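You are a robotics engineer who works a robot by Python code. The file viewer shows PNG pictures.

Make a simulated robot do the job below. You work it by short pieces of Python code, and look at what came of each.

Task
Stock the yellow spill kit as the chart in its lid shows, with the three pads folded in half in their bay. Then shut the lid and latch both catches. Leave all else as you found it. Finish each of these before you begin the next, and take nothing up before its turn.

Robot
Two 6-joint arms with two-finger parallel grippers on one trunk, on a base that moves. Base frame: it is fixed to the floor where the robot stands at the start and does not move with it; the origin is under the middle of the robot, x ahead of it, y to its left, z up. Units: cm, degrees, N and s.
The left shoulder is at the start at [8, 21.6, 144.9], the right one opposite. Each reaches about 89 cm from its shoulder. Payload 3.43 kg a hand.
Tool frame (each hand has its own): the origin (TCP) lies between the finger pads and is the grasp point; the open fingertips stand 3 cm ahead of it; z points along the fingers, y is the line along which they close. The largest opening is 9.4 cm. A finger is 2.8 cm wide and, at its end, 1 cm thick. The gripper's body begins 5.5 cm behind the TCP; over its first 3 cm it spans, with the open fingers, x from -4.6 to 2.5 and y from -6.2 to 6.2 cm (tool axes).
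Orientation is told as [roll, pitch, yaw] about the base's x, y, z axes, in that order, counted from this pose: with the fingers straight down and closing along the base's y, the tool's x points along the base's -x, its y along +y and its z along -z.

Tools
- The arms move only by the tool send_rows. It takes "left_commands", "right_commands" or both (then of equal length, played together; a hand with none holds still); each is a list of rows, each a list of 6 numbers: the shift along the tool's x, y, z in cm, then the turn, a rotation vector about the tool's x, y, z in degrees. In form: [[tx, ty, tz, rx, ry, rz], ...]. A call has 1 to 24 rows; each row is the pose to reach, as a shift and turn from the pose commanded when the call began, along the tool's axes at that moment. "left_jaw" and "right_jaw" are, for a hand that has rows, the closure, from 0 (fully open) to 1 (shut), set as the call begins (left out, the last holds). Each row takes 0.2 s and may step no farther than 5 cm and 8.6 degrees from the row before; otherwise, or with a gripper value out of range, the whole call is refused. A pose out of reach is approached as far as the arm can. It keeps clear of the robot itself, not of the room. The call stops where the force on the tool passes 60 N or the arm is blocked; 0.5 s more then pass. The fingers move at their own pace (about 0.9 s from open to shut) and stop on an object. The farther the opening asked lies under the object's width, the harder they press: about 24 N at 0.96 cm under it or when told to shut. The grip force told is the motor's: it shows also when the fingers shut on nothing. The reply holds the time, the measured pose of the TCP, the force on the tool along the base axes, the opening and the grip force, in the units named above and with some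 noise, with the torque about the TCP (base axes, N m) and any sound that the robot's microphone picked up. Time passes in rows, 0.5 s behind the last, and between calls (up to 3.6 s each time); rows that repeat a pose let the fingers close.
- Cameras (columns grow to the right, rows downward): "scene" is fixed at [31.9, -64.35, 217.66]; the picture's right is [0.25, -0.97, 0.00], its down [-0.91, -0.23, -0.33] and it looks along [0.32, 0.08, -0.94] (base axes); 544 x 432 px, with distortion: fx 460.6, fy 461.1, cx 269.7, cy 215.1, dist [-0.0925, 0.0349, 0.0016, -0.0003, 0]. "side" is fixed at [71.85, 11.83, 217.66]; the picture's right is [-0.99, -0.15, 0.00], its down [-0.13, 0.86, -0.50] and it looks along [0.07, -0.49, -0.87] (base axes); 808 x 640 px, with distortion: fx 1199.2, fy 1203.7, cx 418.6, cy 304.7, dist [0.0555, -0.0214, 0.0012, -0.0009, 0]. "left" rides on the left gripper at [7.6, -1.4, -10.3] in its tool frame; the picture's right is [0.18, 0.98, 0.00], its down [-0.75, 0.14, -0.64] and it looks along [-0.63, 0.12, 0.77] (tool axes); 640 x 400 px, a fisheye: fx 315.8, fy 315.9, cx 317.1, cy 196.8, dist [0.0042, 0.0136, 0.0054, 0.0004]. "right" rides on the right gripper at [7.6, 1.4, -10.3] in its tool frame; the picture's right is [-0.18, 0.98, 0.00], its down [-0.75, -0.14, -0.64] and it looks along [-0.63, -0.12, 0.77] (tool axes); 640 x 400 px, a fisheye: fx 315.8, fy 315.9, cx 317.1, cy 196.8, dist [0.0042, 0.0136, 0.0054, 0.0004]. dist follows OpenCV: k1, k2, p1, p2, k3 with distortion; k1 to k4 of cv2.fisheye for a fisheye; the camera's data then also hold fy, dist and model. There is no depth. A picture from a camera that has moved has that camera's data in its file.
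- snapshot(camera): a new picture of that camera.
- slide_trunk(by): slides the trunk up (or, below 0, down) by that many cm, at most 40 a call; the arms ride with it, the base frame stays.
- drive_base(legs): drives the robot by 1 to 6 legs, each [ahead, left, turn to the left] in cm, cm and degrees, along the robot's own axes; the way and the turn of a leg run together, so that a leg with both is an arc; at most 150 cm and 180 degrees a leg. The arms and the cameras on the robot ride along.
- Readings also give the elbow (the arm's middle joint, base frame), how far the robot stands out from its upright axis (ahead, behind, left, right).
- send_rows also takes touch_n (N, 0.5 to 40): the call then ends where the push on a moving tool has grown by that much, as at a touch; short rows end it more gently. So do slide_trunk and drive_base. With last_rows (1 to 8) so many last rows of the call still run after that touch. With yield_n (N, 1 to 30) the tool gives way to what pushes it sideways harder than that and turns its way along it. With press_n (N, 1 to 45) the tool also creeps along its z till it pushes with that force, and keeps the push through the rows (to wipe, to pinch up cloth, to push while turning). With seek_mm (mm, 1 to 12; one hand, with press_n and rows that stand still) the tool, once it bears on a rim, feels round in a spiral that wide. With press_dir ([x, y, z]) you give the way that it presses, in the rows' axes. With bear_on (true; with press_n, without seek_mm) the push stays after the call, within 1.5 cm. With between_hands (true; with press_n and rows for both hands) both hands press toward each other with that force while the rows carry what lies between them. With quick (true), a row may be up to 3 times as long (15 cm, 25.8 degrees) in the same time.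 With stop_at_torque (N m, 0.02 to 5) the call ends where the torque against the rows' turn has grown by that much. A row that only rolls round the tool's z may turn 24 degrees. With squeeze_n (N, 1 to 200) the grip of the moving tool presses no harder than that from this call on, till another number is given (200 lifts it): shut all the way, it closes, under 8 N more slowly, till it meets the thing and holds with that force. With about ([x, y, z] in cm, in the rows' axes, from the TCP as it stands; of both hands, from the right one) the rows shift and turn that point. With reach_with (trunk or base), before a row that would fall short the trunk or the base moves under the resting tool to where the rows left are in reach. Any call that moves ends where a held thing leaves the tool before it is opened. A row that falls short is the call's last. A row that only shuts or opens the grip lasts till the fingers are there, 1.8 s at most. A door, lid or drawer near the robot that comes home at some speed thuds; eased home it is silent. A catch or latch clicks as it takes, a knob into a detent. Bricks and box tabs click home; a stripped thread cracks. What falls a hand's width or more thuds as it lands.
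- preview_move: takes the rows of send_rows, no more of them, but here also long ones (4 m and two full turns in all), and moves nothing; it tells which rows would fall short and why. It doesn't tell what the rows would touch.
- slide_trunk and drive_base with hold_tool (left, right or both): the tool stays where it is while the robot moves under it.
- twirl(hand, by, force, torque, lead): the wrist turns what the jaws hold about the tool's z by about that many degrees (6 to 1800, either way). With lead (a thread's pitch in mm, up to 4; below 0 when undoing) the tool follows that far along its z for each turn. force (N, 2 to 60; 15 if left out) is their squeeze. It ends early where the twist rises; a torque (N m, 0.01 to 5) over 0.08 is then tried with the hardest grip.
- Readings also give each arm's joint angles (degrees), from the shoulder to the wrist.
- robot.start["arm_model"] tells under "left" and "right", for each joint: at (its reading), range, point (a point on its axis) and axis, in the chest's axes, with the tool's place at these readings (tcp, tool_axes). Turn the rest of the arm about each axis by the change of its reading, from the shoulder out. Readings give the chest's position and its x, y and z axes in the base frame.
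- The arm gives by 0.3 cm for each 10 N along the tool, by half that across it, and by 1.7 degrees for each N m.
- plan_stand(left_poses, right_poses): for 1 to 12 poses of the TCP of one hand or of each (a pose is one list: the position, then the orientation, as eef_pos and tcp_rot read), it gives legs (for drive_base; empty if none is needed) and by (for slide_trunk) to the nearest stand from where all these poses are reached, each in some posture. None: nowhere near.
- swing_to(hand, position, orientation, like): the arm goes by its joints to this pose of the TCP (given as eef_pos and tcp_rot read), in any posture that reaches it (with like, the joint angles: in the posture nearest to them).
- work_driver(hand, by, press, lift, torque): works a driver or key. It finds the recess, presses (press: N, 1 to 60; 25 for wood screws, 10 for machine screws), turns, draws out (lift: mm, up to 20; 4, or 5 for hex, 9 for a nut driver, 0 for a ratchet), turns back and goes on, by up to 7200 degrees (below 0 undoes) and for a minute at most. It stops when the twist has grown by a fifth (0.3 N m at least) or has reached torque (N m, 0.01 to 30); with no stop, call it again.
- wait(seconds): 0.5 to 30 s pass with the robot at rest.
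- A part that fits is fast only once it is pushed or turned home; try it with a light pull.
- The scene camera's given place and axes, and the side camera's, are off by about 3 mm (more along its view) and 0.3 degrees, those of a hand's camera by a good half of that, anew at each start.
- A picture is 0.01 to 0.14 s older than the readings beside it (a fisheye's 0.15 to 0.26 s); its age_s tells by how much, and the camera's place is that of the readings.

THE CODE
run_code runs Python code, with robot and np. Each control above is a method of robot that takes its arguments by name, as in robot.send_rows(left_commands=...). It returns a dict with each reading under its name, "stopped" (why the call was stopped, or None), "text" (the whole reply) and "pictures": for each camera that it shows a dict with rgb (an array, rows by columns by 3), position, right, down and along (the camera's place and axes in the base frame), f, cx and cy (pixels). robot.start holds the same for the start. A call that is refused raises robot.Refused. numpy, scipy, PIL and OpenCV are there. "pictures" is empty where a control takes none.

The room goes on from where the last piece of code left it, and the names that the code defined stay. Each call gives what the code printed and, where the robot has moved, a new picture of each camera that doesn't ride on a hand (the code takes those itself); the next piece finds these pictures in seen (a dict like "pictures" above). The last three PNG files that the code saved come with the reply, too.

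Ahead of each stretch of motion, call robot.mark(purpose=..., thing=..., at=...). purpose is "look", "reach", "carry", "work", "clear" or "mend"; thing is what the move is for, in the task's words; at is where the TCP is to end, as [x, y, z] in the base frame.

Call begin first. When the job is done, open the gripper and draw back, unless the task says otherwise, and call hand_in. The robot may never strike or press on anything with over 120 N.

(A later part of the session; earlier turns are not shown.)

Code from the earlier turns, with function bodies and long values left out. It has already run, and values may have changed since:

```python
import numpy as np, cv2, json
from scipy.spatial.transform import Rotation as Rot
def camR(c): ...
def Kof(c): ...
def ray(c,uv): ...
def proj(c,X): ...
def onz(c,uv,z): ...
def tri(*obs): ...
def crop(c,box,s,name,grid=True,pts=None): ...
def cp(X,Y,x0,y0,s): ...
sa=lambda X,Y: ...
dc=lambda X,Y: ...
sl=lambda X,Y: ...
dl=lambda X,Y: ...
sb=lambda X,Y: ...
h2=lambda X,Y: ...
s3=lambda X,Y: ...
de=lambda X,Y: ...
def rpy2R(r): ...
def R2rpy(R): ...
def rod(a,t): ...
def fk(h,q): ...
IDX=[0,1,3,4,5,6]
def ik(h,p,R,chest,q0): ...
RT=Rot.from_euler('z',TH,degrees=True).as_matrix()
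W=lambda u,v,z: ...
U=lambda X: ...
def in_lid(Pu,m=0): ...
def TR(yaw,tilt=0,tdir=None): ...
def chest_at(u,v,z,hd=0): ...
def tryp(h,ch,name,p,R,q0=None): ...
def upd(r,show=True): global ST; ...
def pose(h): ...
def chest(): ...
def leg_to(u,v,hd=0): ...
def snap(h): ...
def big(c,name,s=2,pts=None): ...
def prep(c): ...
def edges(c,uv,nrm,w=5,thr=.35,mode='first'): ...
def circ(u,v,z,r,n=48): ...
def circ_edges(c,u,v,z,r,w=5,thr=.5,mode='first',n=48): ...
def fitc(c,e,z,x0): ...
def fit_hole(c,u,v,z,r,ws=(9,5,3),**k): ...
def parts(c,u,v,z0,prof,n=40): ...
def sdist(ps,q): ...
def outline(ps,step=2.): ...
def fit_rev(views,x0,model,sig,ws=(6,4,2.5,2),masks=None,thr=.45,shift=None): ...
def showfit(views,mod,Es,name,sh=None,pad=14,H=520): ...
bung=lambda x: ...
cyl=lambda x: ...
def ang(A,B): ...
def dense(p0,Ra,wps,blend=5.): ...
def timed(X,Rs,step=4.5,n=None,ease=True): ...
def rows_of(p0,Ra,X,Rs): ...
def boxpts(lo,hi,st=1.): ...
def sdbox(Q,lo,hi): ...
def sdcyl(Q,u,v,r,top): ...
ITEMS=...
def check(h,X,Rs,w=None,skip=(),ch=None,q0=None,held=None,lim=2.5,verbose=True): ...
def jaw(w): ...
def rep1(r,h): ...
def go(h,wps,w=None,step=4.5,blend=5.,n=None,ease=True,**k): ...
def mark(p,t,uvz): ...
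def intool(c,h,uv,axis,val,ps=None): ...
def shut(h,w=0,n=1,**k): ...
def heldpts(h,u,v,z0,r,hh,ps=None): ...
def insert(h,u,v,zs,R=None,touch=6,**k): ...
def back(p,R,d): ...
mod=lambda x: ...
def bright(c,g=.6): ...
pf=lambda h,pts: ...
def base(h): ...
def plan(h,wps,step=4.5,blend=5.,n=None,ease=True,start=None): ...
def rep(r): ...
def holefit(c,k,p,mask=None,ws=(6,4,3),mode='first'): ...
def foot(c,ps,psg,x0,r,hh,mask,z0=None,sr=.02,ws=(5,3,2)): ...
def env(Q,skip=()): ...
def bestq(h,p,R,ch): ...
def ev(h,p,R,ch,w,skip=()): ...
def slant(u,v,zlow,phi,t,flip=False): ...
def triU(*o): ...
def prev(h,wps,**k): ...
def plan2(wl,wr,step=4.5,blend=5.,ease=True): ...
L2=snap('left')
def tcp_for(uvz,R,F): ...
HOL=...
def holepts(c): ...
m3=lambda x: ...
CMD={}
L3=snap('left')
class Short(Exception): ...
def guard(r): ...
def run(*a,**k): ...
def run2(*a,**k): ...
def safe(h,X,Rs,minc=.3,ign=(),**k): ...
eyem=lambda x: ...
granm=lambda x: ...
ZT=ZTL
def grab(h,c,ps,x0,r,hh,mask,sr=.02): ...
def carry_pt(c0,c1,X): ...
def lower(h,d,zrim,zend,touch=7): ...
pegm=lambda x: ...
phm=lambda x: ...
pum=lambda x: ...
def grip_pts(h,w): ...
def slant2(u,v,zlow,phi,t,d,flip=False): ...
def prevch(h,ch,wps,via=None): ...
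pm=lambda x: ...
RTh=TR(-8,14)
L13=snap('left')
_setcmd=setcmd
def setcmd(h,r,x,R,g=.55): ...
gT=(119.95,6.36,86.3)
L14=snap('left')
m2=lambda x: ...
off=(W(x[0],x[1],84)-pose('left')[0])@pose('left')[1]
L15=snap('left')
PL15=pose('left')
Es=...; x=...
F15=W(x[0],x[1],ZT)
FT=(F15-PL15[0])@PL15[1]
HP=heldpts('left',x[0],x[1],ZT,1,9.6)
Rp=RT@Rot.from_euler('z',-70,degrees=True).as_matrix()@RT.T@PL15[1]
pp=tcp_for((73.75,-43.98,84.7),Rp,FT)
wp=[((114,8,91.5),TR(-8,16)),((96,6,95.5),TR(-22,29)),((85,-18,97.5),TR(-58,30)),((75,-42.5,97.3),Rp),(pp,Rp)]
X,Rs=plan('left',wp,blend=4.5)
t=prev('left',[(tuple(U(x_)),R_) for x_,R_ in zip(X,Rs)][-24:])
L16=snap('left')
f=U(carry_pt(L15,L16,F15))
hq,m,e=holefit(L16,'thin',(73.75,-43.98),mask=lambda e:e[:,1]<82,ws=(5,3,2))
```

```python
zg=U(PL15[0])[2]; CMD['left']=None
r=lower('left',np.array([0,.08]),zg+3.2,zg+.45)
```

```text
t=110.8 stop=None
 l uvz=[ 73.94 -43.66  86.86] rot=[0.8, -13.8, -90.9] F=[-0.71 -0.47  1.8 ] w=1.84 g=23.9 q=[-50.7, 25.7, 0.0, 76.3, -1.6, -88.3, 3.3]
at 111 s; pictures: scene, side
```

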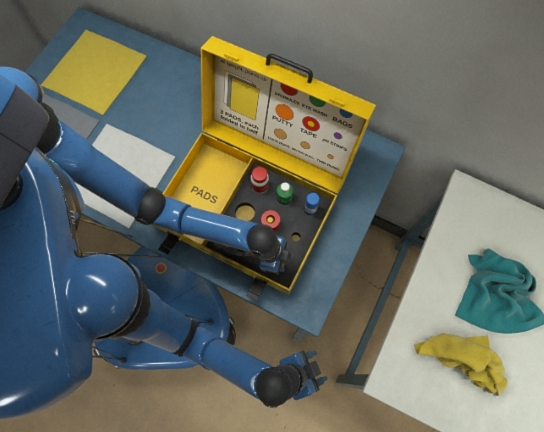

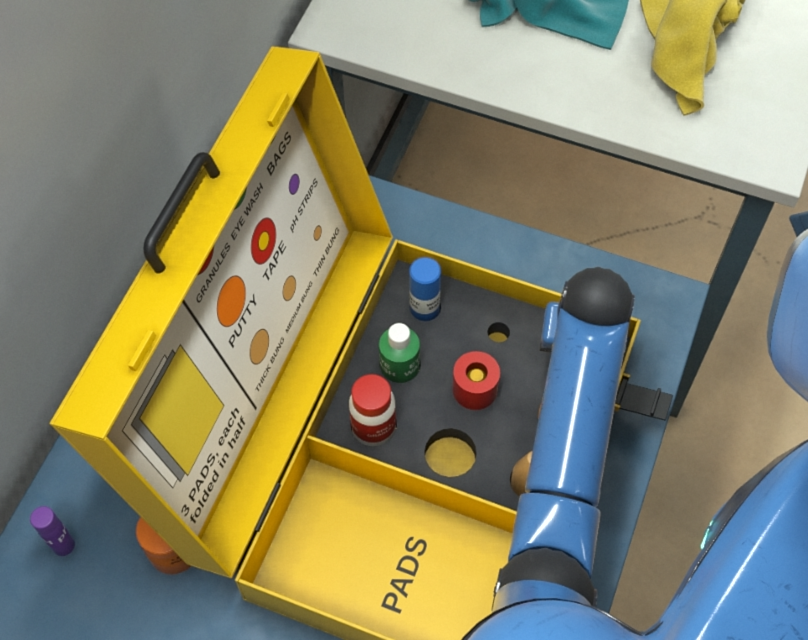

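```python
ITEMS['thin']=(73.8,-43.9,1,90.5)
RPh=TR(-58,20)
wp=[((74.3,-42.6,95.5),Rp),((85,-16,96.5),TR(-58,28)),((95,8,94.5),TR(-35,28)),((112,8.5,93.5),TR(-45,22)),((120,3.5,92),RPh)]
X,Rs=plan('left',wp,blend=6); safe('left',X,Rs,w=4.6)
t=prev('left',[(tuple(U(x_)),R_) for x_,R_ in zip(X,Rs)][-24:]); print(t); assert t.startswith('every')
mark('clear','thin bung',(74.3,-42.6,95.5)); shut('left',4.6)
mark('reach','pH strips',(122.4,-.3,87.5))
r=run('left',X,Rs)
L17=snap('left'); big(L17,'l.png')
x,Es,sh=fit_rev([L17],[122.6,-.55,1.25,6.7,1.22,9.65],phm,np.array([1,1,.2,.5,.2,1]),ws=(8,5,3,2)); print('ph',x); XPh=x
showfit([L17],phm(x),Es,'a.png')
```

```text
check left n=21 ikerr 0.00 qend [ 29.  27.  82.  17. -97. -52.] maxdq 11.0 {'fing-kit': (2.1, 0), 'fing-thin': (0.5, 1), 'fing-med': (2.0, 3), 'fing-ph': (2.0, 20)}
every row is in reach
t=111.7 stop=None
 l uvz=[ 73.94 -43.66  86.81] rot=[0.8, -13.8, -90.9] F=[-1.27 -0.28  1.7 ] w=4.54 g=0.0 q=[-50.7, 25.7, 0.0, 76.3, -1.6, -88.3, 3.3]
t=116.6 stop=None
 l uvz=[120.11   3.49  91.88] rot=[-0.2, -20.1, -70.5] F=[ 0.09 -0.39  1.6 ] w=4.54 g=0.0 q=[28.7, 27.5, 0.0, 81.3, 16.7, -97.1, -52.0]
ph [122.45  -0.48   1.29   6.48   1.26   9.59]
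at 117 s; pictures: scene, side, l.png, a.png
```

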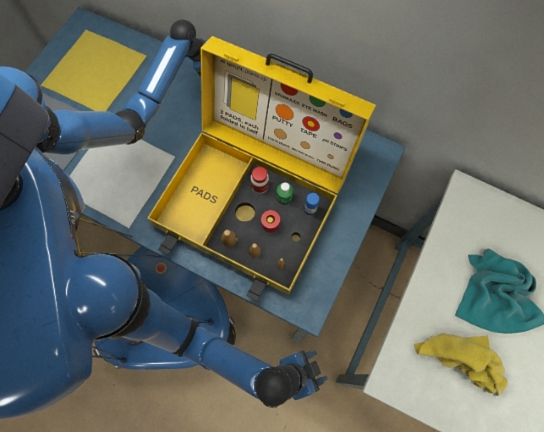

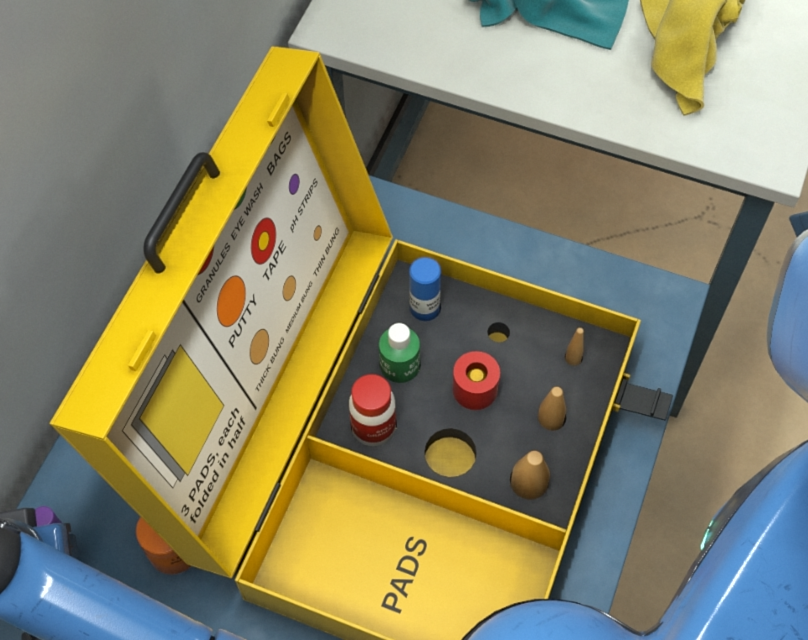

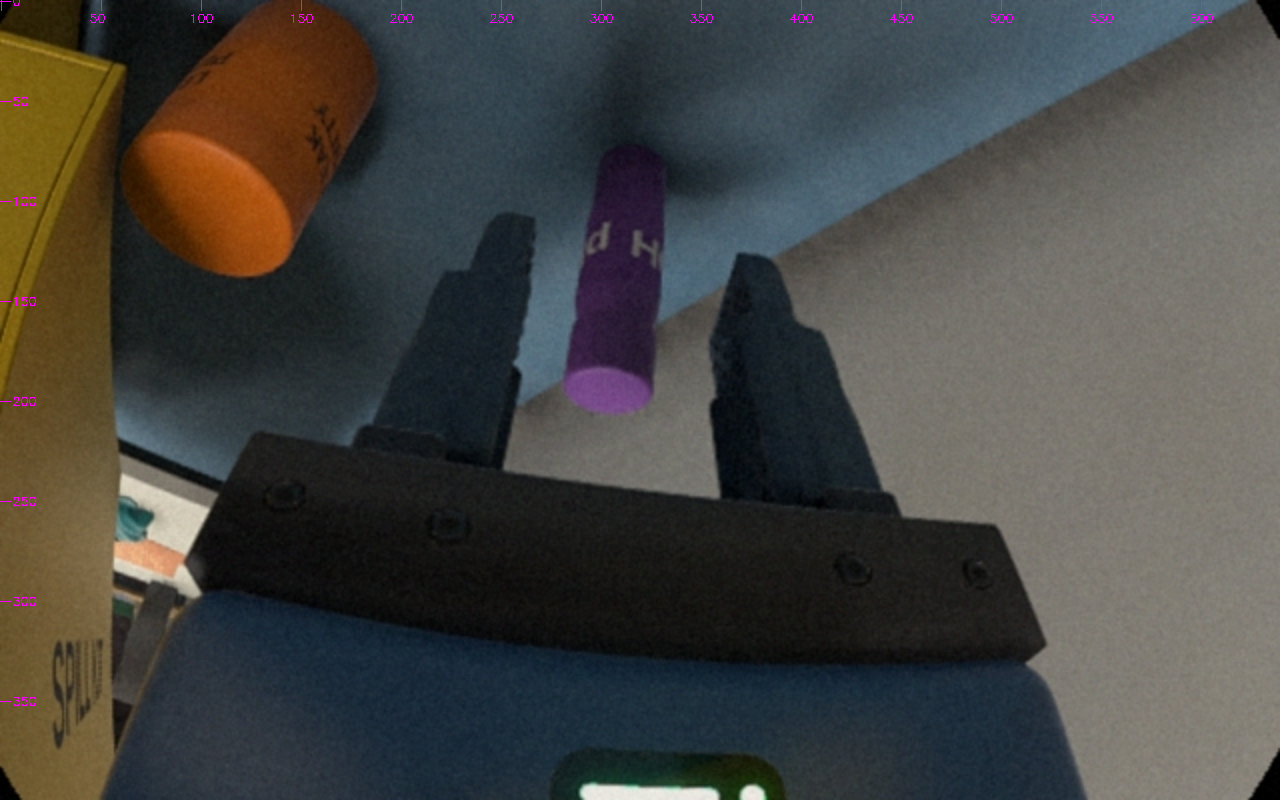

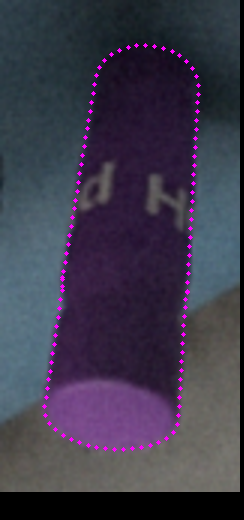

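```python
mp=lambda x:(x[0],x[1],ZT,[(0,x[2]),(x[3],x[2])])
xq,Es,sh=fit_rev([L17],[110.05,-4.6,3,7.4],mp,np.array([1,1,.2,.5]),ws=(10,6,3,2)); print('putty',xq); XPu=xq
showfit([L17],mp(xq),Es,'b.png')
print('lid corner',triU((L17,(62,32)),(L3,(167,126)),(L2,(168,12))))
ITEMS['ph']=(122.6,-.4,1.3,90)
gT=(122.45+.145-.16,-.48+.09+.25,87.8)
X,Rs=plan('left',[((121.8,.9,89.6),RPh),(gT,RPh)],step=2.5,blend=1.5); safe('left',X,Rs,w=4.5)
r=run('left',X,Rs)
L18=snap('left')
m2=lambda x:(x[0],x[1],ZT,[(0,x[2]),(6.4,x[2])])
x,Es,sh=fit_rev([L18],[122.45,-.48,1.27],m2,np.array([1,1,.01]),masks=[lambda q:q[:,1]<130]); off=(W(x[0],x[1],86)-pose('left')[0])@pose('left')[1]; print(x,off)
assert abs(off[1]+.17)<.3
r=shut('left',0)
L19=snap('left'); PL19=pose('left')
x,Es,sh=fit_rev([L19],x,m2,np.array([1,1,.01]),ws=(5,3,2),masks=[lambda q:q[:,1]<105]); print('ph',x)
F19=W(x[0],x[1],ZT); FT=(F19-PL19[0])@PL19[1]
crop(bright(L19),(230,10,400,260),4,'a.png',pts=outline(parts(L19,*m2(x)),4)[0])
```

```text
putty [110.19  -4.62   3.01   7.3 ]
lid corner (array([106.22,  -2.47,  86.31]), [0.24, 0.06, 0.21])
check left n=4 ikerr 0.00 qend [ 25.  31.  68.  16. -87. -51.] maxdq 5.0 {'fing-ph': (0.9, 1)}
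t=117.8 stop=None
 l uvz=[122.49  -0.21  87.7 ] rot=[-0.3, -20.0, -70.5] F=[-0.03 -0.31  1.1 ] w=4.54 g=0.0 q=[24.9, 31.2, 0.0, 67.6, 15.8, -86.5, -51.2]
[122.45  -0.52   1.27] [ 0.35 -0.19  1.68]
t=118.7 stop=None
 l uvz=[122.5   -0.18  87.75] rot=[0.1, -20.1, -70.6] F=[ 0.07 -0.29  1.8 ] w=2.83 g=23.6 q=[24.9, 31.1, 0.0, 67.9, 15.7, -86.4, -51.2]
ph [122.5   -0.51   1.27]
at 119 s; pictures: scene, side, b.png, a.png
```

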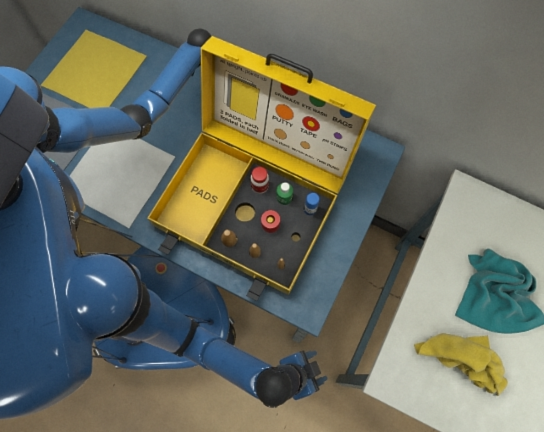

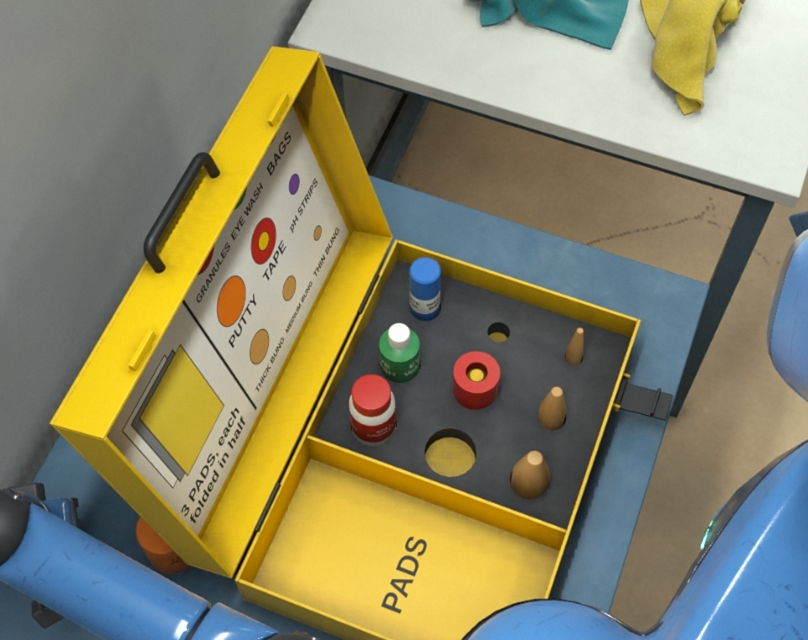

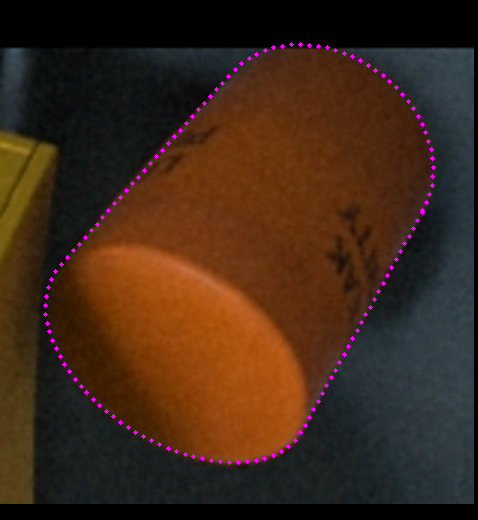

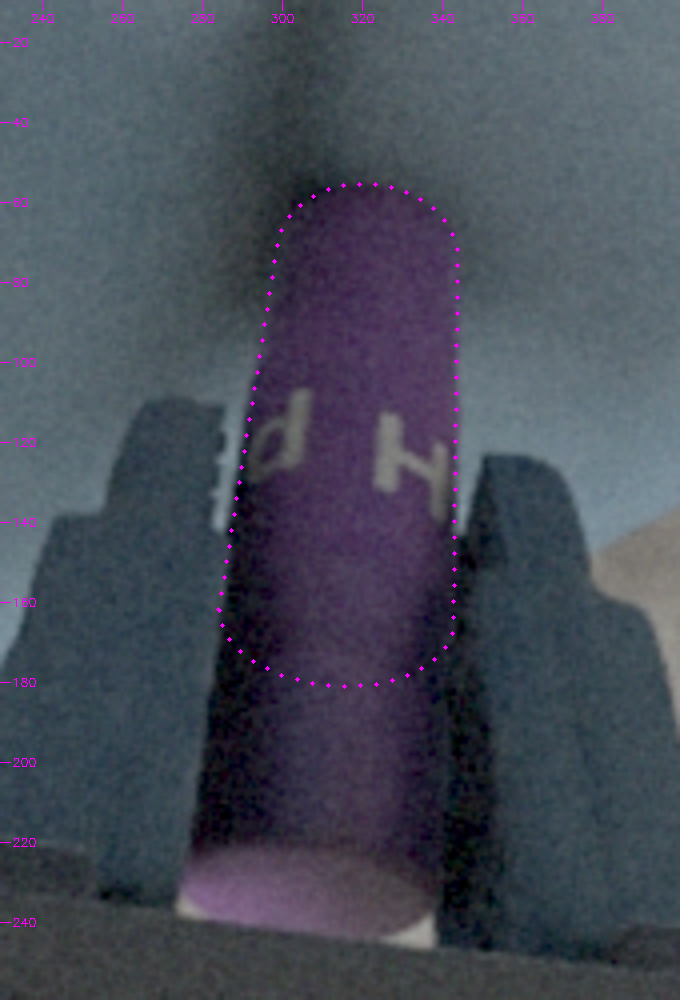

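```python
HP=heldpts('left',x[0],x[1],ZT,1.3,9.6); ITEMS.pop('ph'); ITEMS['putty']=(110.2,-4.6,3.02,87.7)
Rp=RT@Rot.from_euler('z',-17,degrees=True).as_matrix()@RT.T@PL19[1]
pp=tcp_for((83.65,-43.98,84.6),Rp,FT)
wp=[((118,6.5,92),TR(-52,21)),((97,7.5,96.5),TR(-38,31)),((87,-18,97.6),TR(-60,30)),((83.8,-42.5,97.6),Rp),(pp,Rp)]
X,Rs=plan('left',wp,blend=4); safe('left',X,Rs,held=HP,ign=[('held','table')])
t=prev('left',[(tuple(U(x_)),R_) for x_,R_ in zip(X,Rs)][-24:]); print(t); assert t.startswith('every')
mark('carry','pH strips',tcp_for((83.65,-43.98,80.9),Rp,FT))
r=run('left',X,Rs)
L20=snap('left'); PL20=pose('left'); crop(bright(L20),(0,0,640,300),2,'l.png',pts=holepts(L20))
f=U(carry_pt(L19,L20,F19)); print('foot',f)
x2,Es,sh=fit_rev([L20],[f[0],f[1],f[2],1.27,6],cyl,np.array([1,1,.002,.003,.01]),ws=(3,2,2),masks=[lambda q:q[:,1]<105]); print(x2)
hq,m,e=holefit(L20,'ph',(83.65,-43.98),mask=lambda e:e[:,1]<60,ws=(5,3,2)); print('ph',hq,m,len(e))
crop(bright(L20),(280,25,360,105),10,'a.png',pts=np.vstack([e,proj(L20,circ(*f,1.27,24))]))
```

```text
check left n=21 ikerr 0.00 qend [-40.  27.  82.   1. -89.  -4.] maxdq 12.0 {'held-table': (1.0, 0), 'held-kit': (2.2, 8), 'held-tape': (1.9, 17), 'held-foam': (1.3, 20)}
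every row is in reach
t=123.4 stop=None
 l uvz=[ 83.56 -43.58  91.82] rot=[0.3, -20.0, -87.5] F=[ 0.09 -0.39  0.6 ] w=2.83 g=23.9 q=[-40.3, 27.0, 0.0, 82.1, 1.0, -89.1, -3.5]
foot [ 83.47 -43.88  84.42]
[ 83.43 -43.84  84.43   1.27   6.  ]
ph [ 83.67 -43.89] 0.01435839153713625 38
at 123 s; pictures: scene, side, l.png, a.png
```

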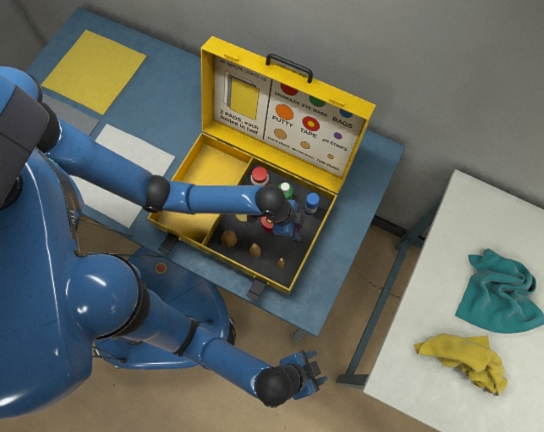

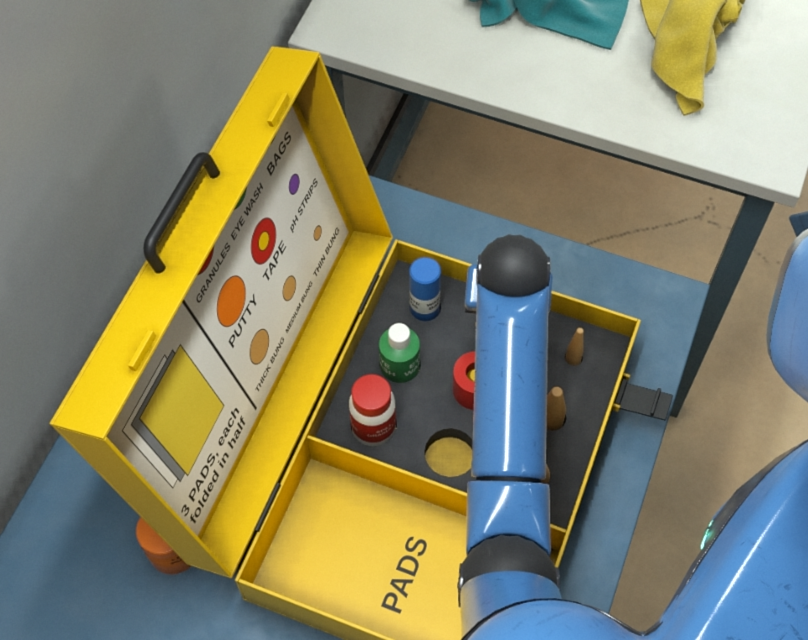

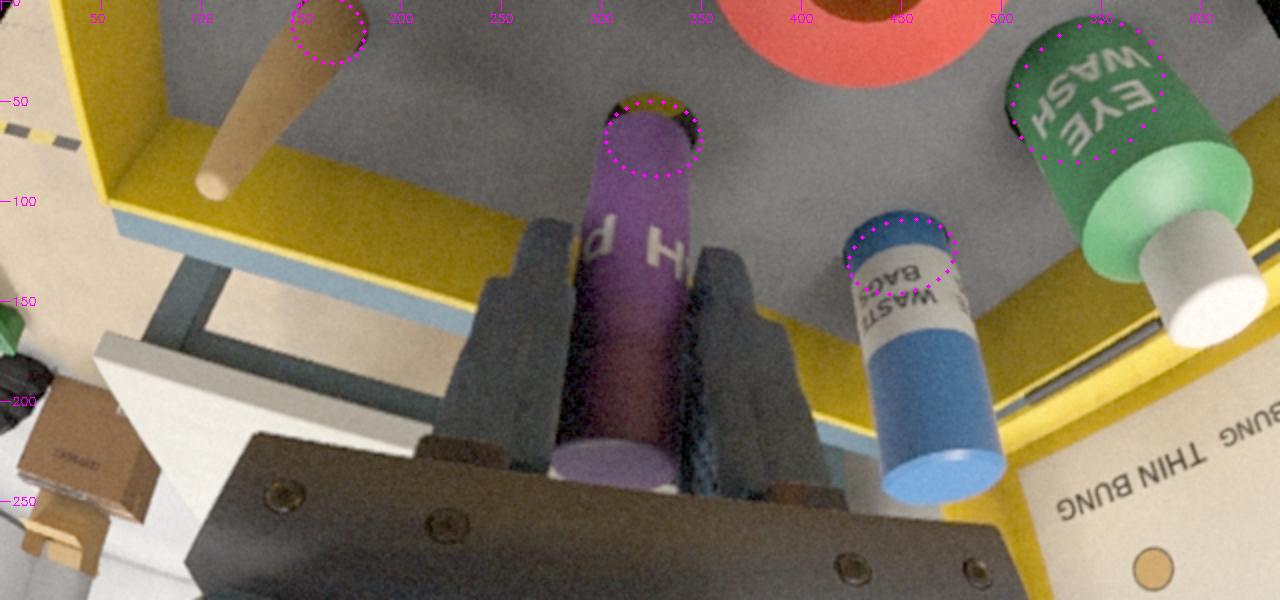

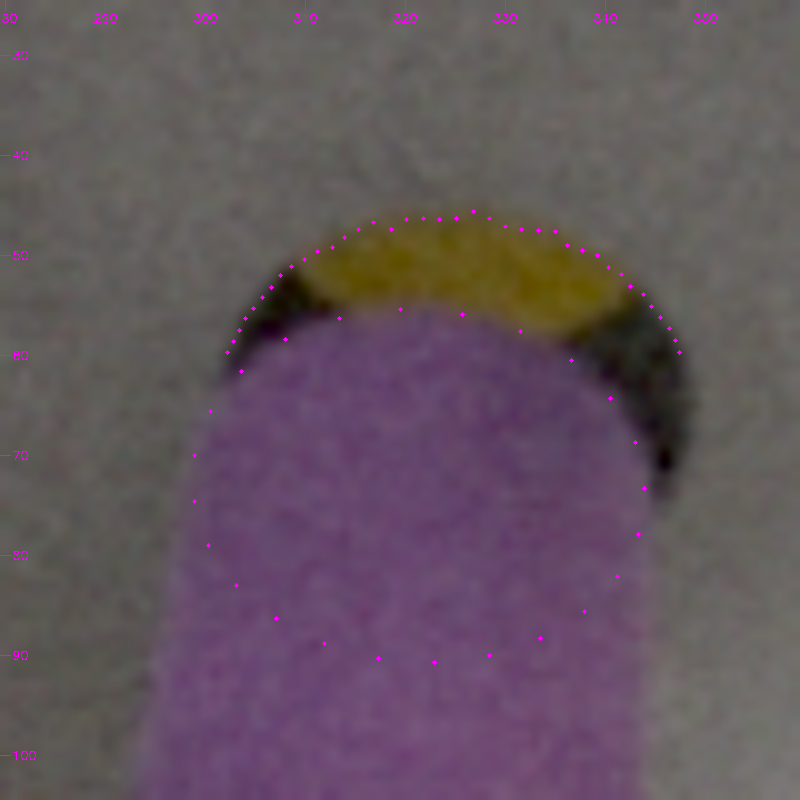

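```python
zg=U(PL19[0])[2]; CMD['left']=None
r=lower('left',np.array([.21,.01]),zg+3.25,zg+.45)
```

```text
t=125.3 stop=None
 l uvz=[ 83.8  -43.6   88.26] rot=[0.3, -20.1, -87.5] F=[-0.07 -1.04  0.1 ] w=2.83 g=24.0 q=[-40.1, 26.0, 0.0, 77.2, 1.1, -83.1, -3.8]
at 125 s; pictures: scene, side
```

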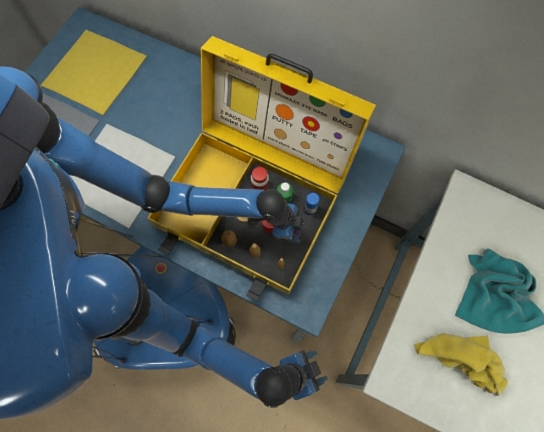

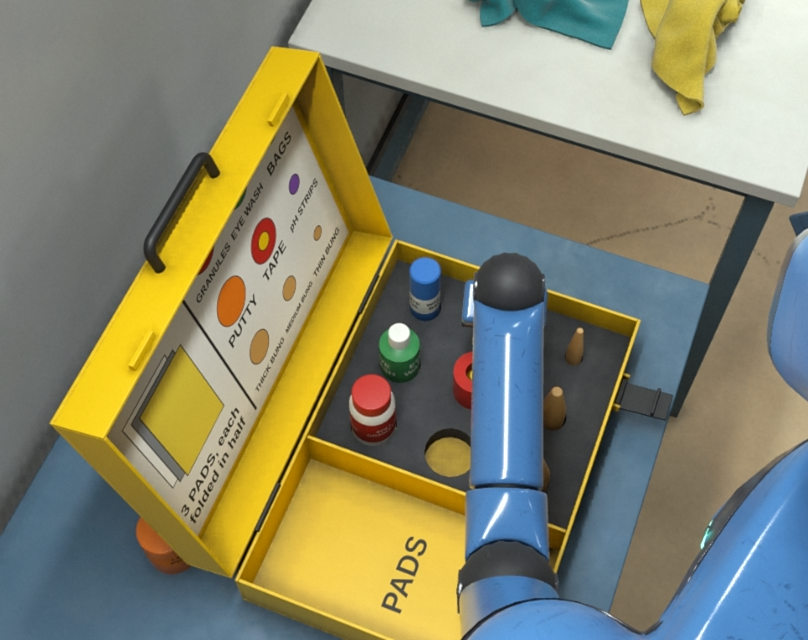

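```python
ITEMS['ph']=(83.75,-43.9,1.3,90.5)
gP,RP=slant2(110.2,-4.62,83.1,-143,39,1.3); fw=np.array([np.cos(np.radians(-143)),np.sin(np.radians(-143)),0])
pre=tuple(np.array(gP)-fw*5.5+[0,0,.8])
wp=[((83.6,-41.3,95.5),Rp),((87,-16,96.5),TR(-62,28)),((96,8,94),TR(-50,32)),((112,9,90.5),TR(-95,38)),((117,3.5,88),TR(-130,39)),(pre,RP)]
X,Rs=plan('left',wp,blend=5); e,res,qs=check('left',X,Rs,w=5); print(np.round(qs[-8:,IDX]))
X2,Rs2=plan('left',[(gP,RP)],start=(X[-1],Rs[-1]),step=1.2); e,res,q2=check('left',X2,Rs2,w=7.4,q0=qs[-1]); print(np.round(q2[:,IDX]))
print(prev('left',[(tuple(U(x_)),R_) for x_,R_ in zip(np.r_[X,X2],np.r_[Rs,Rs2])][::2]))
```

```text
check left n=27 ikerr 0.19 qend [  27.   57.   12.   25.  -99. -142.] maxdq 14.0 {'fing-ph': (0.9, 0), 'fing-gran': (2.0, 5), 'fore-wall': (2.2, 25), 'wrist-wall': (2.0, 25), 'fing-putty': (1.5, 26)}
[[  42.   23.   80.   39. -112.  -96.]
 [  40.   28.   72.   38. -112. -103.]
 [  38.   32.   63.   36. -112. -110.]
 [  36.   38.   53.   34. -111. -118.]
 [  34.   44.   40.   31. -108. -126.]
 [  31.   50.   26.   28. -104. -134.]
 [  28.   57.   12.   26.  -99. -140.]
 [  27.   57.   12.   25.  -99. -142.]]
check left n=7 ikerr 1.82 qend [  23.   59.    2.   26.  -95. -142.] maxdq 6.0 {'fing-putty': (0.7, 6), 'wrist-wall': (2.3, 0), 'fing-lid': (0.8, 6), 'body-lid': (1.4, 6)}
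[[  27.   59.    8.   25.  -97. -143.]
 [  26.   61.    2.   25.  -94. -144.]
 [  25.   60.    2.   25.  -94. -143.]
 [  25.   60.    2.   26.  -94. -143.]
 [  24.   60.    2.   26.  -95. -142.]
 [  24.   59.    2.   26.  -95. -142.]
 [  23.   59.    2.   26.  -95. -142.]]
left hand would fall short: row 14 (row 14: the arm is stretched; short by 1.4 cm and 4.0 degrees; another posture of the arm reaches the last pose; with reach_with the robot looks for a place from which the rows are in reach)
at 125 s; pictures: scene, side
```

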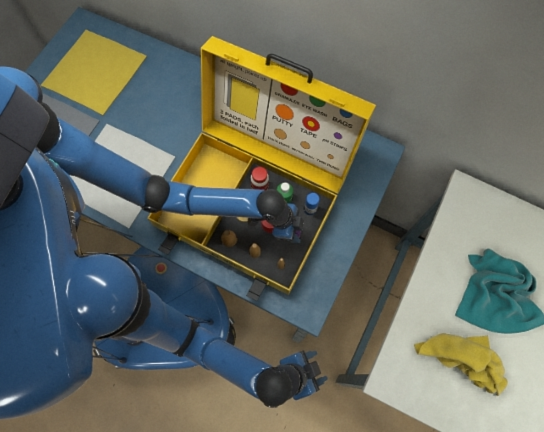

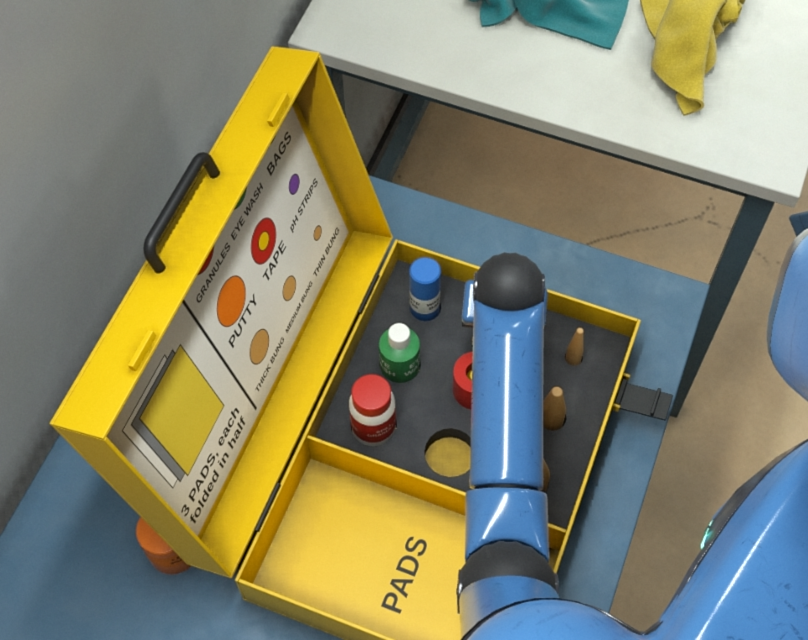

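```python
def pp_(d,phi,dz,t=39,c=(110.2,-4.62)): return slant2(c[0],c[1],83.1+dz,phi,t,d)
wp=[((83.6,-41.3,95.5),Rp),((87,-16,96.5),TR(-62,28)),((96,8,94),TR(-50,32)),((109.5,8,90.3),TR(-92,38)),pp_(6.5,-120,1)]
X,Rs=plan('left',wp,blend=5); qs=safe('left',X,Rs,w=5); print(np.round(qs[-6:,IDX]))
X2,Rs2=plan('left',[pp_(3.8,-134,.4),pp_(1.3,-143,0)],start=(X[-1],Rs[-1]),step=1.2,blend=1.5); q2=safe('left',X2,Rs2,w=7.4,q0=qs[-1]); print(np.round(q2[:,IDX]))
t=prev('left',[(tuple(U(x_)),R_) for x_,R_ in zip(np.r_[X,X2],np.r_[Rs,Rs2])][::2]); print(t); assert t.startswith('every')
mark('clear','pH strips',(83.6,-41.3,95.5)); shut('left',5)
mark('reach','putty',pp_(1.3,-143,0)[0])
run('left',X[:5],Rs[:5],show=False) if 0 else None
r=run('left',X[:12],Rs[:12],show=False); r=run('left',X[12:],Rs[12:],w=7.4)
L21=snap('left'); big(L21,'l.png')
xq,Es,sh=fit_rev([L21],XPu,mp,np.array([1,1,.05,.1]),ws=(10,6,3,2),masks=[lambda q:q[:,1]<225]); print('putty',xq)
showfit([L21],mp(xq),Es,'b.png')
```

```text
check left n=24 ikerr 0.00 qend [  32.   33.   58.   35. -109. -114.] maxdq 11.0 {'fing-ph': (0.9, 0), 'fing-gran': (2.0, 5), 'fing-putty': (1.3, 23)}
[[  43.   14.   94.   40. -111.  -87.]
 [  41.   19.   85.   39. -111.  -94.]
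 [  38.   23.   78.   39. -111. -100.]
 [  35.   27.   69.   37. -111. -106.]
 [  33.   31.   62.   36. -110. -111.]
 [  32.   33.   58.   35. -109. -114.]]
check left n=7 ikerr 0.00 qend [  23.   39.   46.   28. -112. -131.] maxdq 4.0 {'fing-putty': (0.6, 4), 'fing-lid': (0.8, 6), 'body-lid': (1.4, 6)}
[[  31.   34.   56.   34. -110. -116.]
 [  29.   35.   53.   33. -110. -120.]
 [  28.   37.   50.   32. -110. -123.]
 [  26.   38.   47.   31. -111. -126.]
 [  25.   38.   47.   30. -111. -129.]
 [  24.   39.   46.   29. -112. -130.]
 [  23.   39.   46.   28. -112. -131.]]
every row is in reach
t=126.3 stop=None
 l uvz=[ 83.9  -43.54  88.21] rot=[0.3, -20.0, -88.0] F=[-0.02  0.1   0.7 ] w=5.04 g=0.1 q=[-39.9, 26.1, 0.0, 77.0, 1.3, -83.1, -4.5]
t=132.0 stop=None
 l uvz=[113.61   0.92  87.26] rot=[-0.4, -38.9, -132.4] F=[-2.06 -1.79  1.4 ] w=7.44 g=0.0 q=[31.5, 33.5, 0.0, 57.0, 34.8, -109.3, -114.3]
putty [110.67  -4.36   2.98   7.29]
at 132 s; pictures: scene, side, l.png, b.png
```

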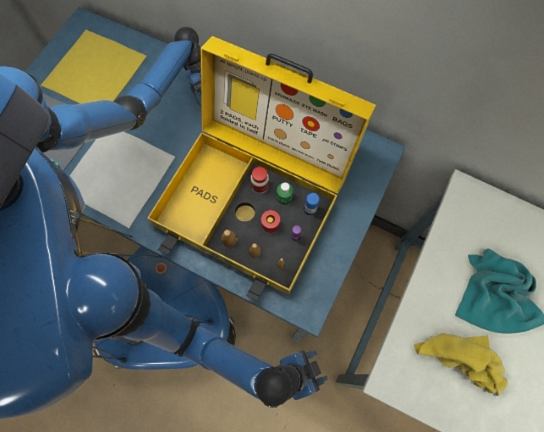

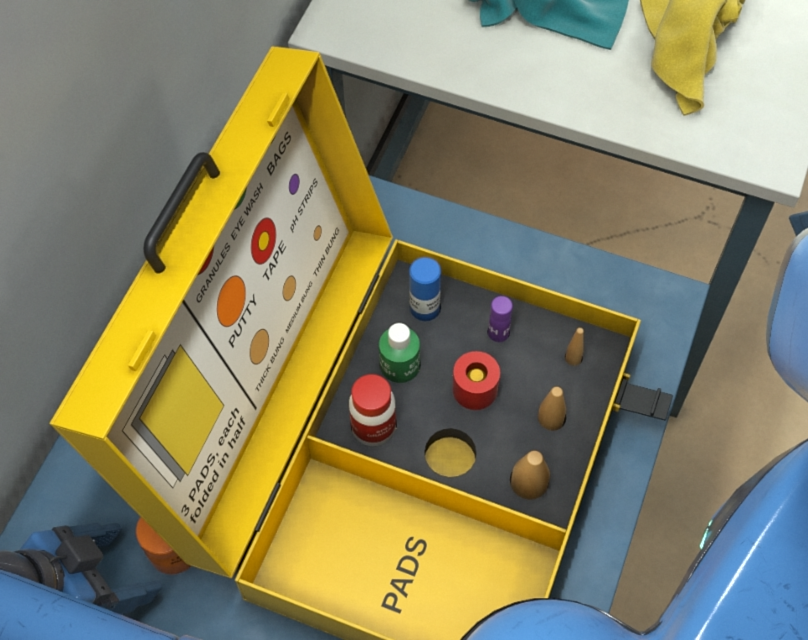

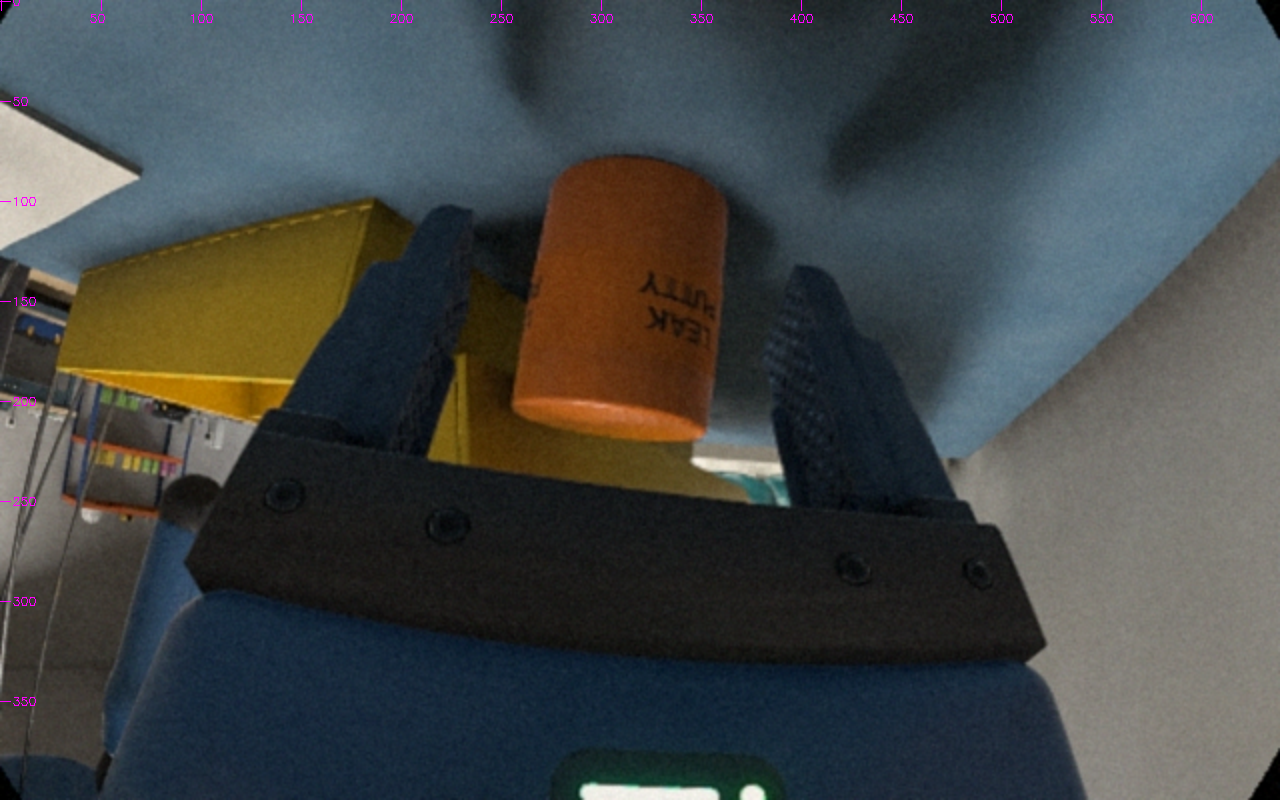

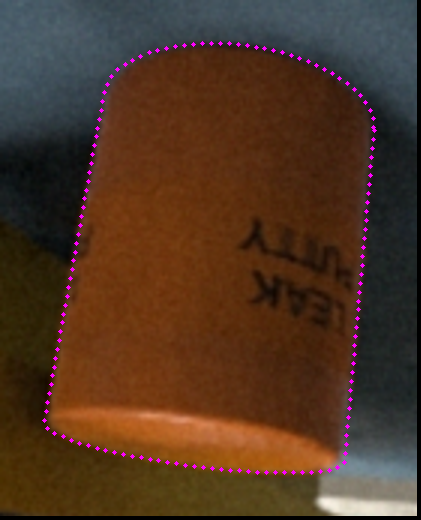

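```python
c=(110.55,-4.55); ITEMS['putty']=(*c,3.0,87.7); CMD['left']=None
X2,Rs2=plan('left',[pp_(3.8,-133,.4,c=c),pp_(1.3,-141,0,c=c)],step=1.3,blend=1.5); q2=safe('left',X2,Rs2,w=7.4)
r=run('left',X2,Rs2,touch_n=8)
L22=snap('left'); big(L22,'l.png')
xq,Es,sh=fit_rev([L22],[*c,2.98,7.3],mp,np.array([1,1,.02,.05]),ws=(10,6,3,2),masks=[lambda q:q[:,1]<105]); off=(W(xq[0],xq[1],85)-pose('left')[0])@pose('left')[1]; print('putty',xq,off)
```

```text
check left n=6 ikerr 0.00 qend [  24.   39.   46.   29. -111. -130.] maxdq 4.0 {'fing-putty': (0.6, 3), 'fing-lid': (1.0, 5), 'body-lid': (1.6, 5)}
t=134.5 stop=None
 l uvz=[111.55  -3.67  86.32] rot=[0.3, -38.9, -154.1] F=[-0.34  1.05  0.4 ] w=7.44 g=0.1 q=[23.8, 38.5, 0.0, 46.5, 29.0, -111.4, -130.0]
putty [110.36  -4.61   3.     7.3 ] [-0.35 -0.02  1.98]
at 134 s; pictures: scene, side, l.png
```

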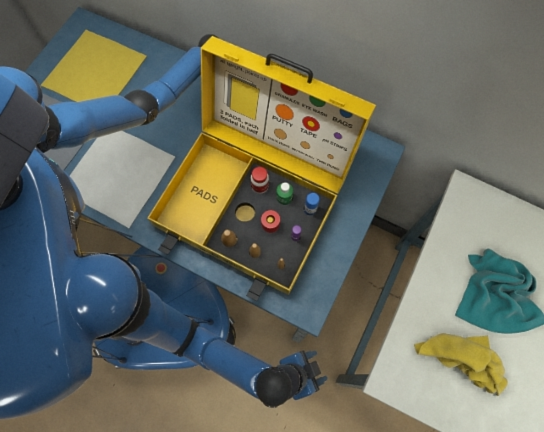

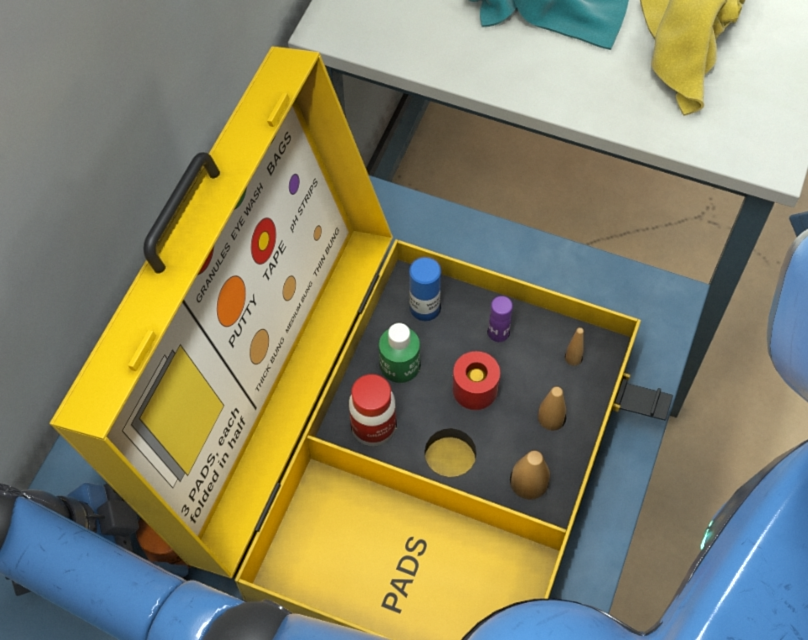

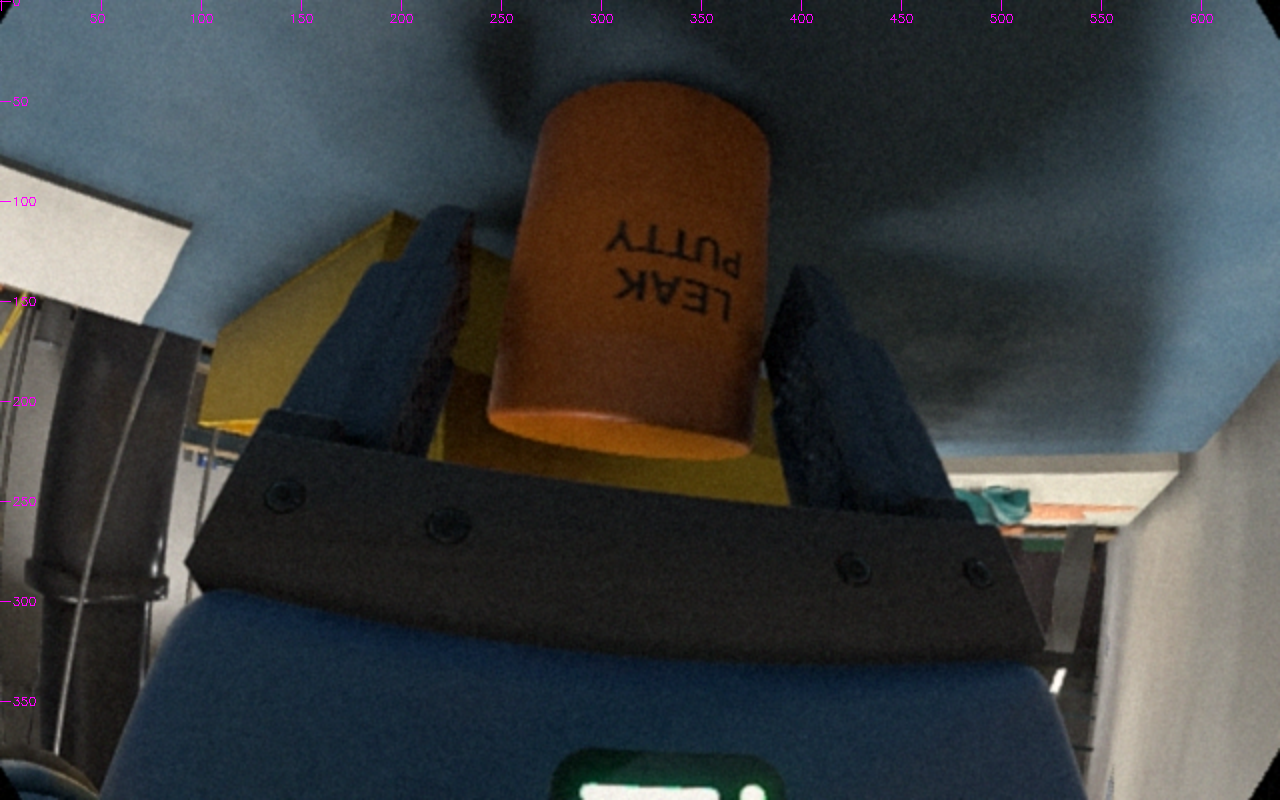

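```python
r=shut('left',0)
L23=snap('left'); PL23=pose('left')
x,Es,sh=fit_rev([L23],xq,mp,np.array([1,1,.02,.05]),ws=(6,3,2),masks=[lambda q:(q[:,1]<105)|((q[:,1]>215)&(q[:,0]>270)&(q[:,0]<360))]); print('putty',x)
showfit([L23],mp(x),Es,'a.png')
F23=W(x[0],x[1],ZT); FT=(F23-PL23[0])@PL23[1]; print(FT)
HP=heldpts('left',x[0],x[1],ZT,3,7.3); ITEMS.pop('putty')
def yawed(a,R=None): return RT@Rot.from_euler('z',a,degrees=True).as_matrix()@RT.T@(PL23[1] if R is None else R)
def at(foot,a): R=yawed(a); return (tcp_for(foot,R,FT),R)
Rp=yawed(56); pp=tcp_for((83.67,-26.45,84.9),Rp,FT)
wp=[at((111.8,-1.5,81.2),10),at((110,4.5,83),35),at((99,6,88.8),80),at((88,-12,89),72),at((84,-25.5,88.8),56),(pp,Rp)]
X,Rs=plan('left',wp,blend=3.5); qs=safe('left',X,Rs,held=HP,ign=[('held','table')],minc=.2); print(np.round(qs[:,IDX].max(0)),np.round(qs[:,IDX].min(0)))
t=prev('left',[(tuple(U(x_)),R_) for x_,R_ in zip(X,Rs)][::-1][::2][::-1]+[at((83.67,-26.45,80.8),56)]); print(t)
```

```text
t=135.7 stop=None
 l uvz=[111.57  -3.68  86.31] rot=[0.4, -38.9, -153.9] F=[-1.03  0.49  1.7 ] w=6.17 g=24.3 q=[23.9, 38.4, 0.0, 46.6, 29.2, -111.3, -129.8]
putty [110.41  -4.26   3.02   7.4 ]
[ 2.75 -0.31  5.43]
check left n=21 ikerr 0.00 qend [-23.  -8. 120.  19. -78. -30.] maxdq 11.0 {'fing-lid': (1.5, 0), 'held-table': (0.2, 0), 'held-lid': (1.0, 0), 'held-kit': (1.5, 12), 'fing-gran': (2.4, 18), 'held-foam': (1.6, 20)}
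[ 45.  38. 138.  42. -78. -29.] [ -23.  -20.   49.   19. -113. -127.]
every row is in reach
at 136 s; pictures: scene, side, a.png
```

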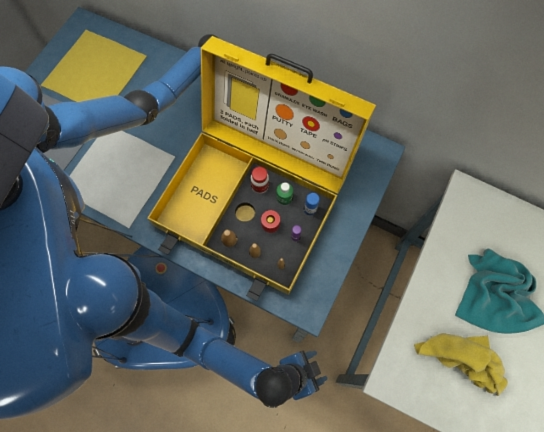

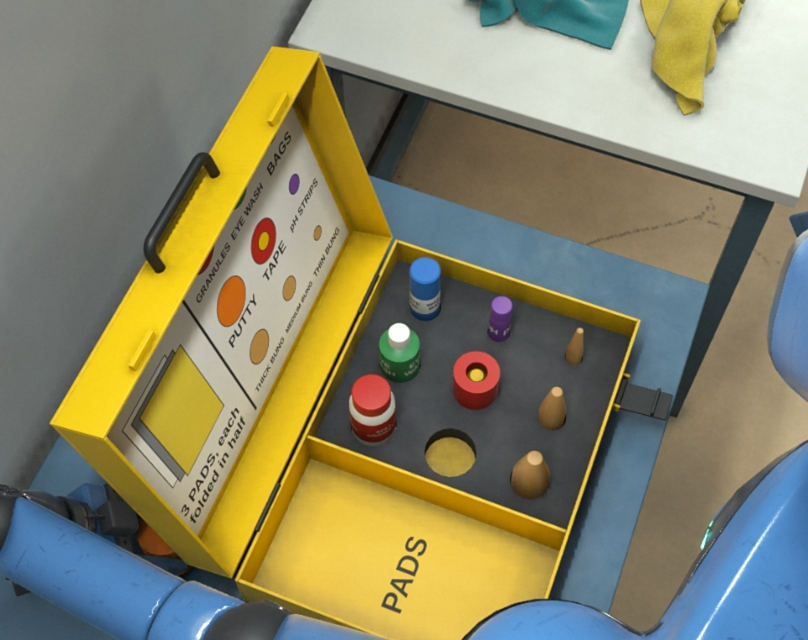

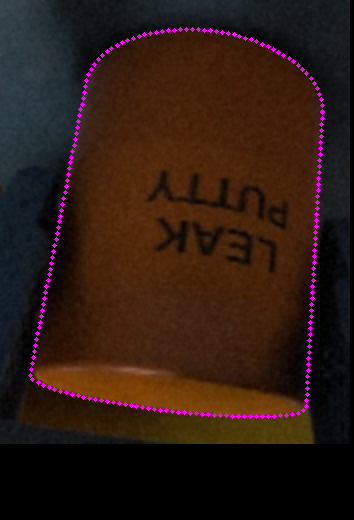

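```python
mark('carry','putty',tcp_for((83.67,-26.45,80.9),Rp,FT))
r=run('left',X,Rs)
L24=snap('left'); PL24=pose('left'); crop(bright(L24),(0,0,640,300),2,'l.png',pts=holepts(L24))
f=U(carry_pt(L23,L24,F23)); print('foot',f)
x2,Es,sh=fit_rev([L24],[f[0],f[1],f[2],3.01,7.35],cyl,np.array([1,1,.002,.003,.02]),ws=(3,2,2),masks=[lambda q:(q[:,1]<105)|((q[:,1]>215)&(q[:,0]>270)&(q[:,0]<360))]); print(x2)
hq,m,e=holefit(L24,'putty',(83.67,-26.45),mask=lambda e:(e[:,1]<52)&(e[:,1]>25),ws=(5,3,2)); print('hole',hq,m,len(e))
crop(bright(L24),(245,0,405,100),7,'a.png',pts=np.vstack([e,proj(L24,circ(*f,3.01,40))]))
```

```text
t=140.3 stop=None
 l uvz=[ 83.76 -25.15  90.85] rot=[0.6, -38.7, -97.9] F=[-0.57 -1.56 -2.  ] w=6.15 g=23.8 q=[-23.2, -8.1, 0.0, 120.0, 18.8, -77.9, -29.3]
foot [ 83.61 -26.39  84.88]
[ 83.63 -26.4   84.88   3.01   7.36]
hole [ 83.84 -26.62] 0.0344083838632292 16
at 140 s; pictures: scene, side, l.png, a.png
```

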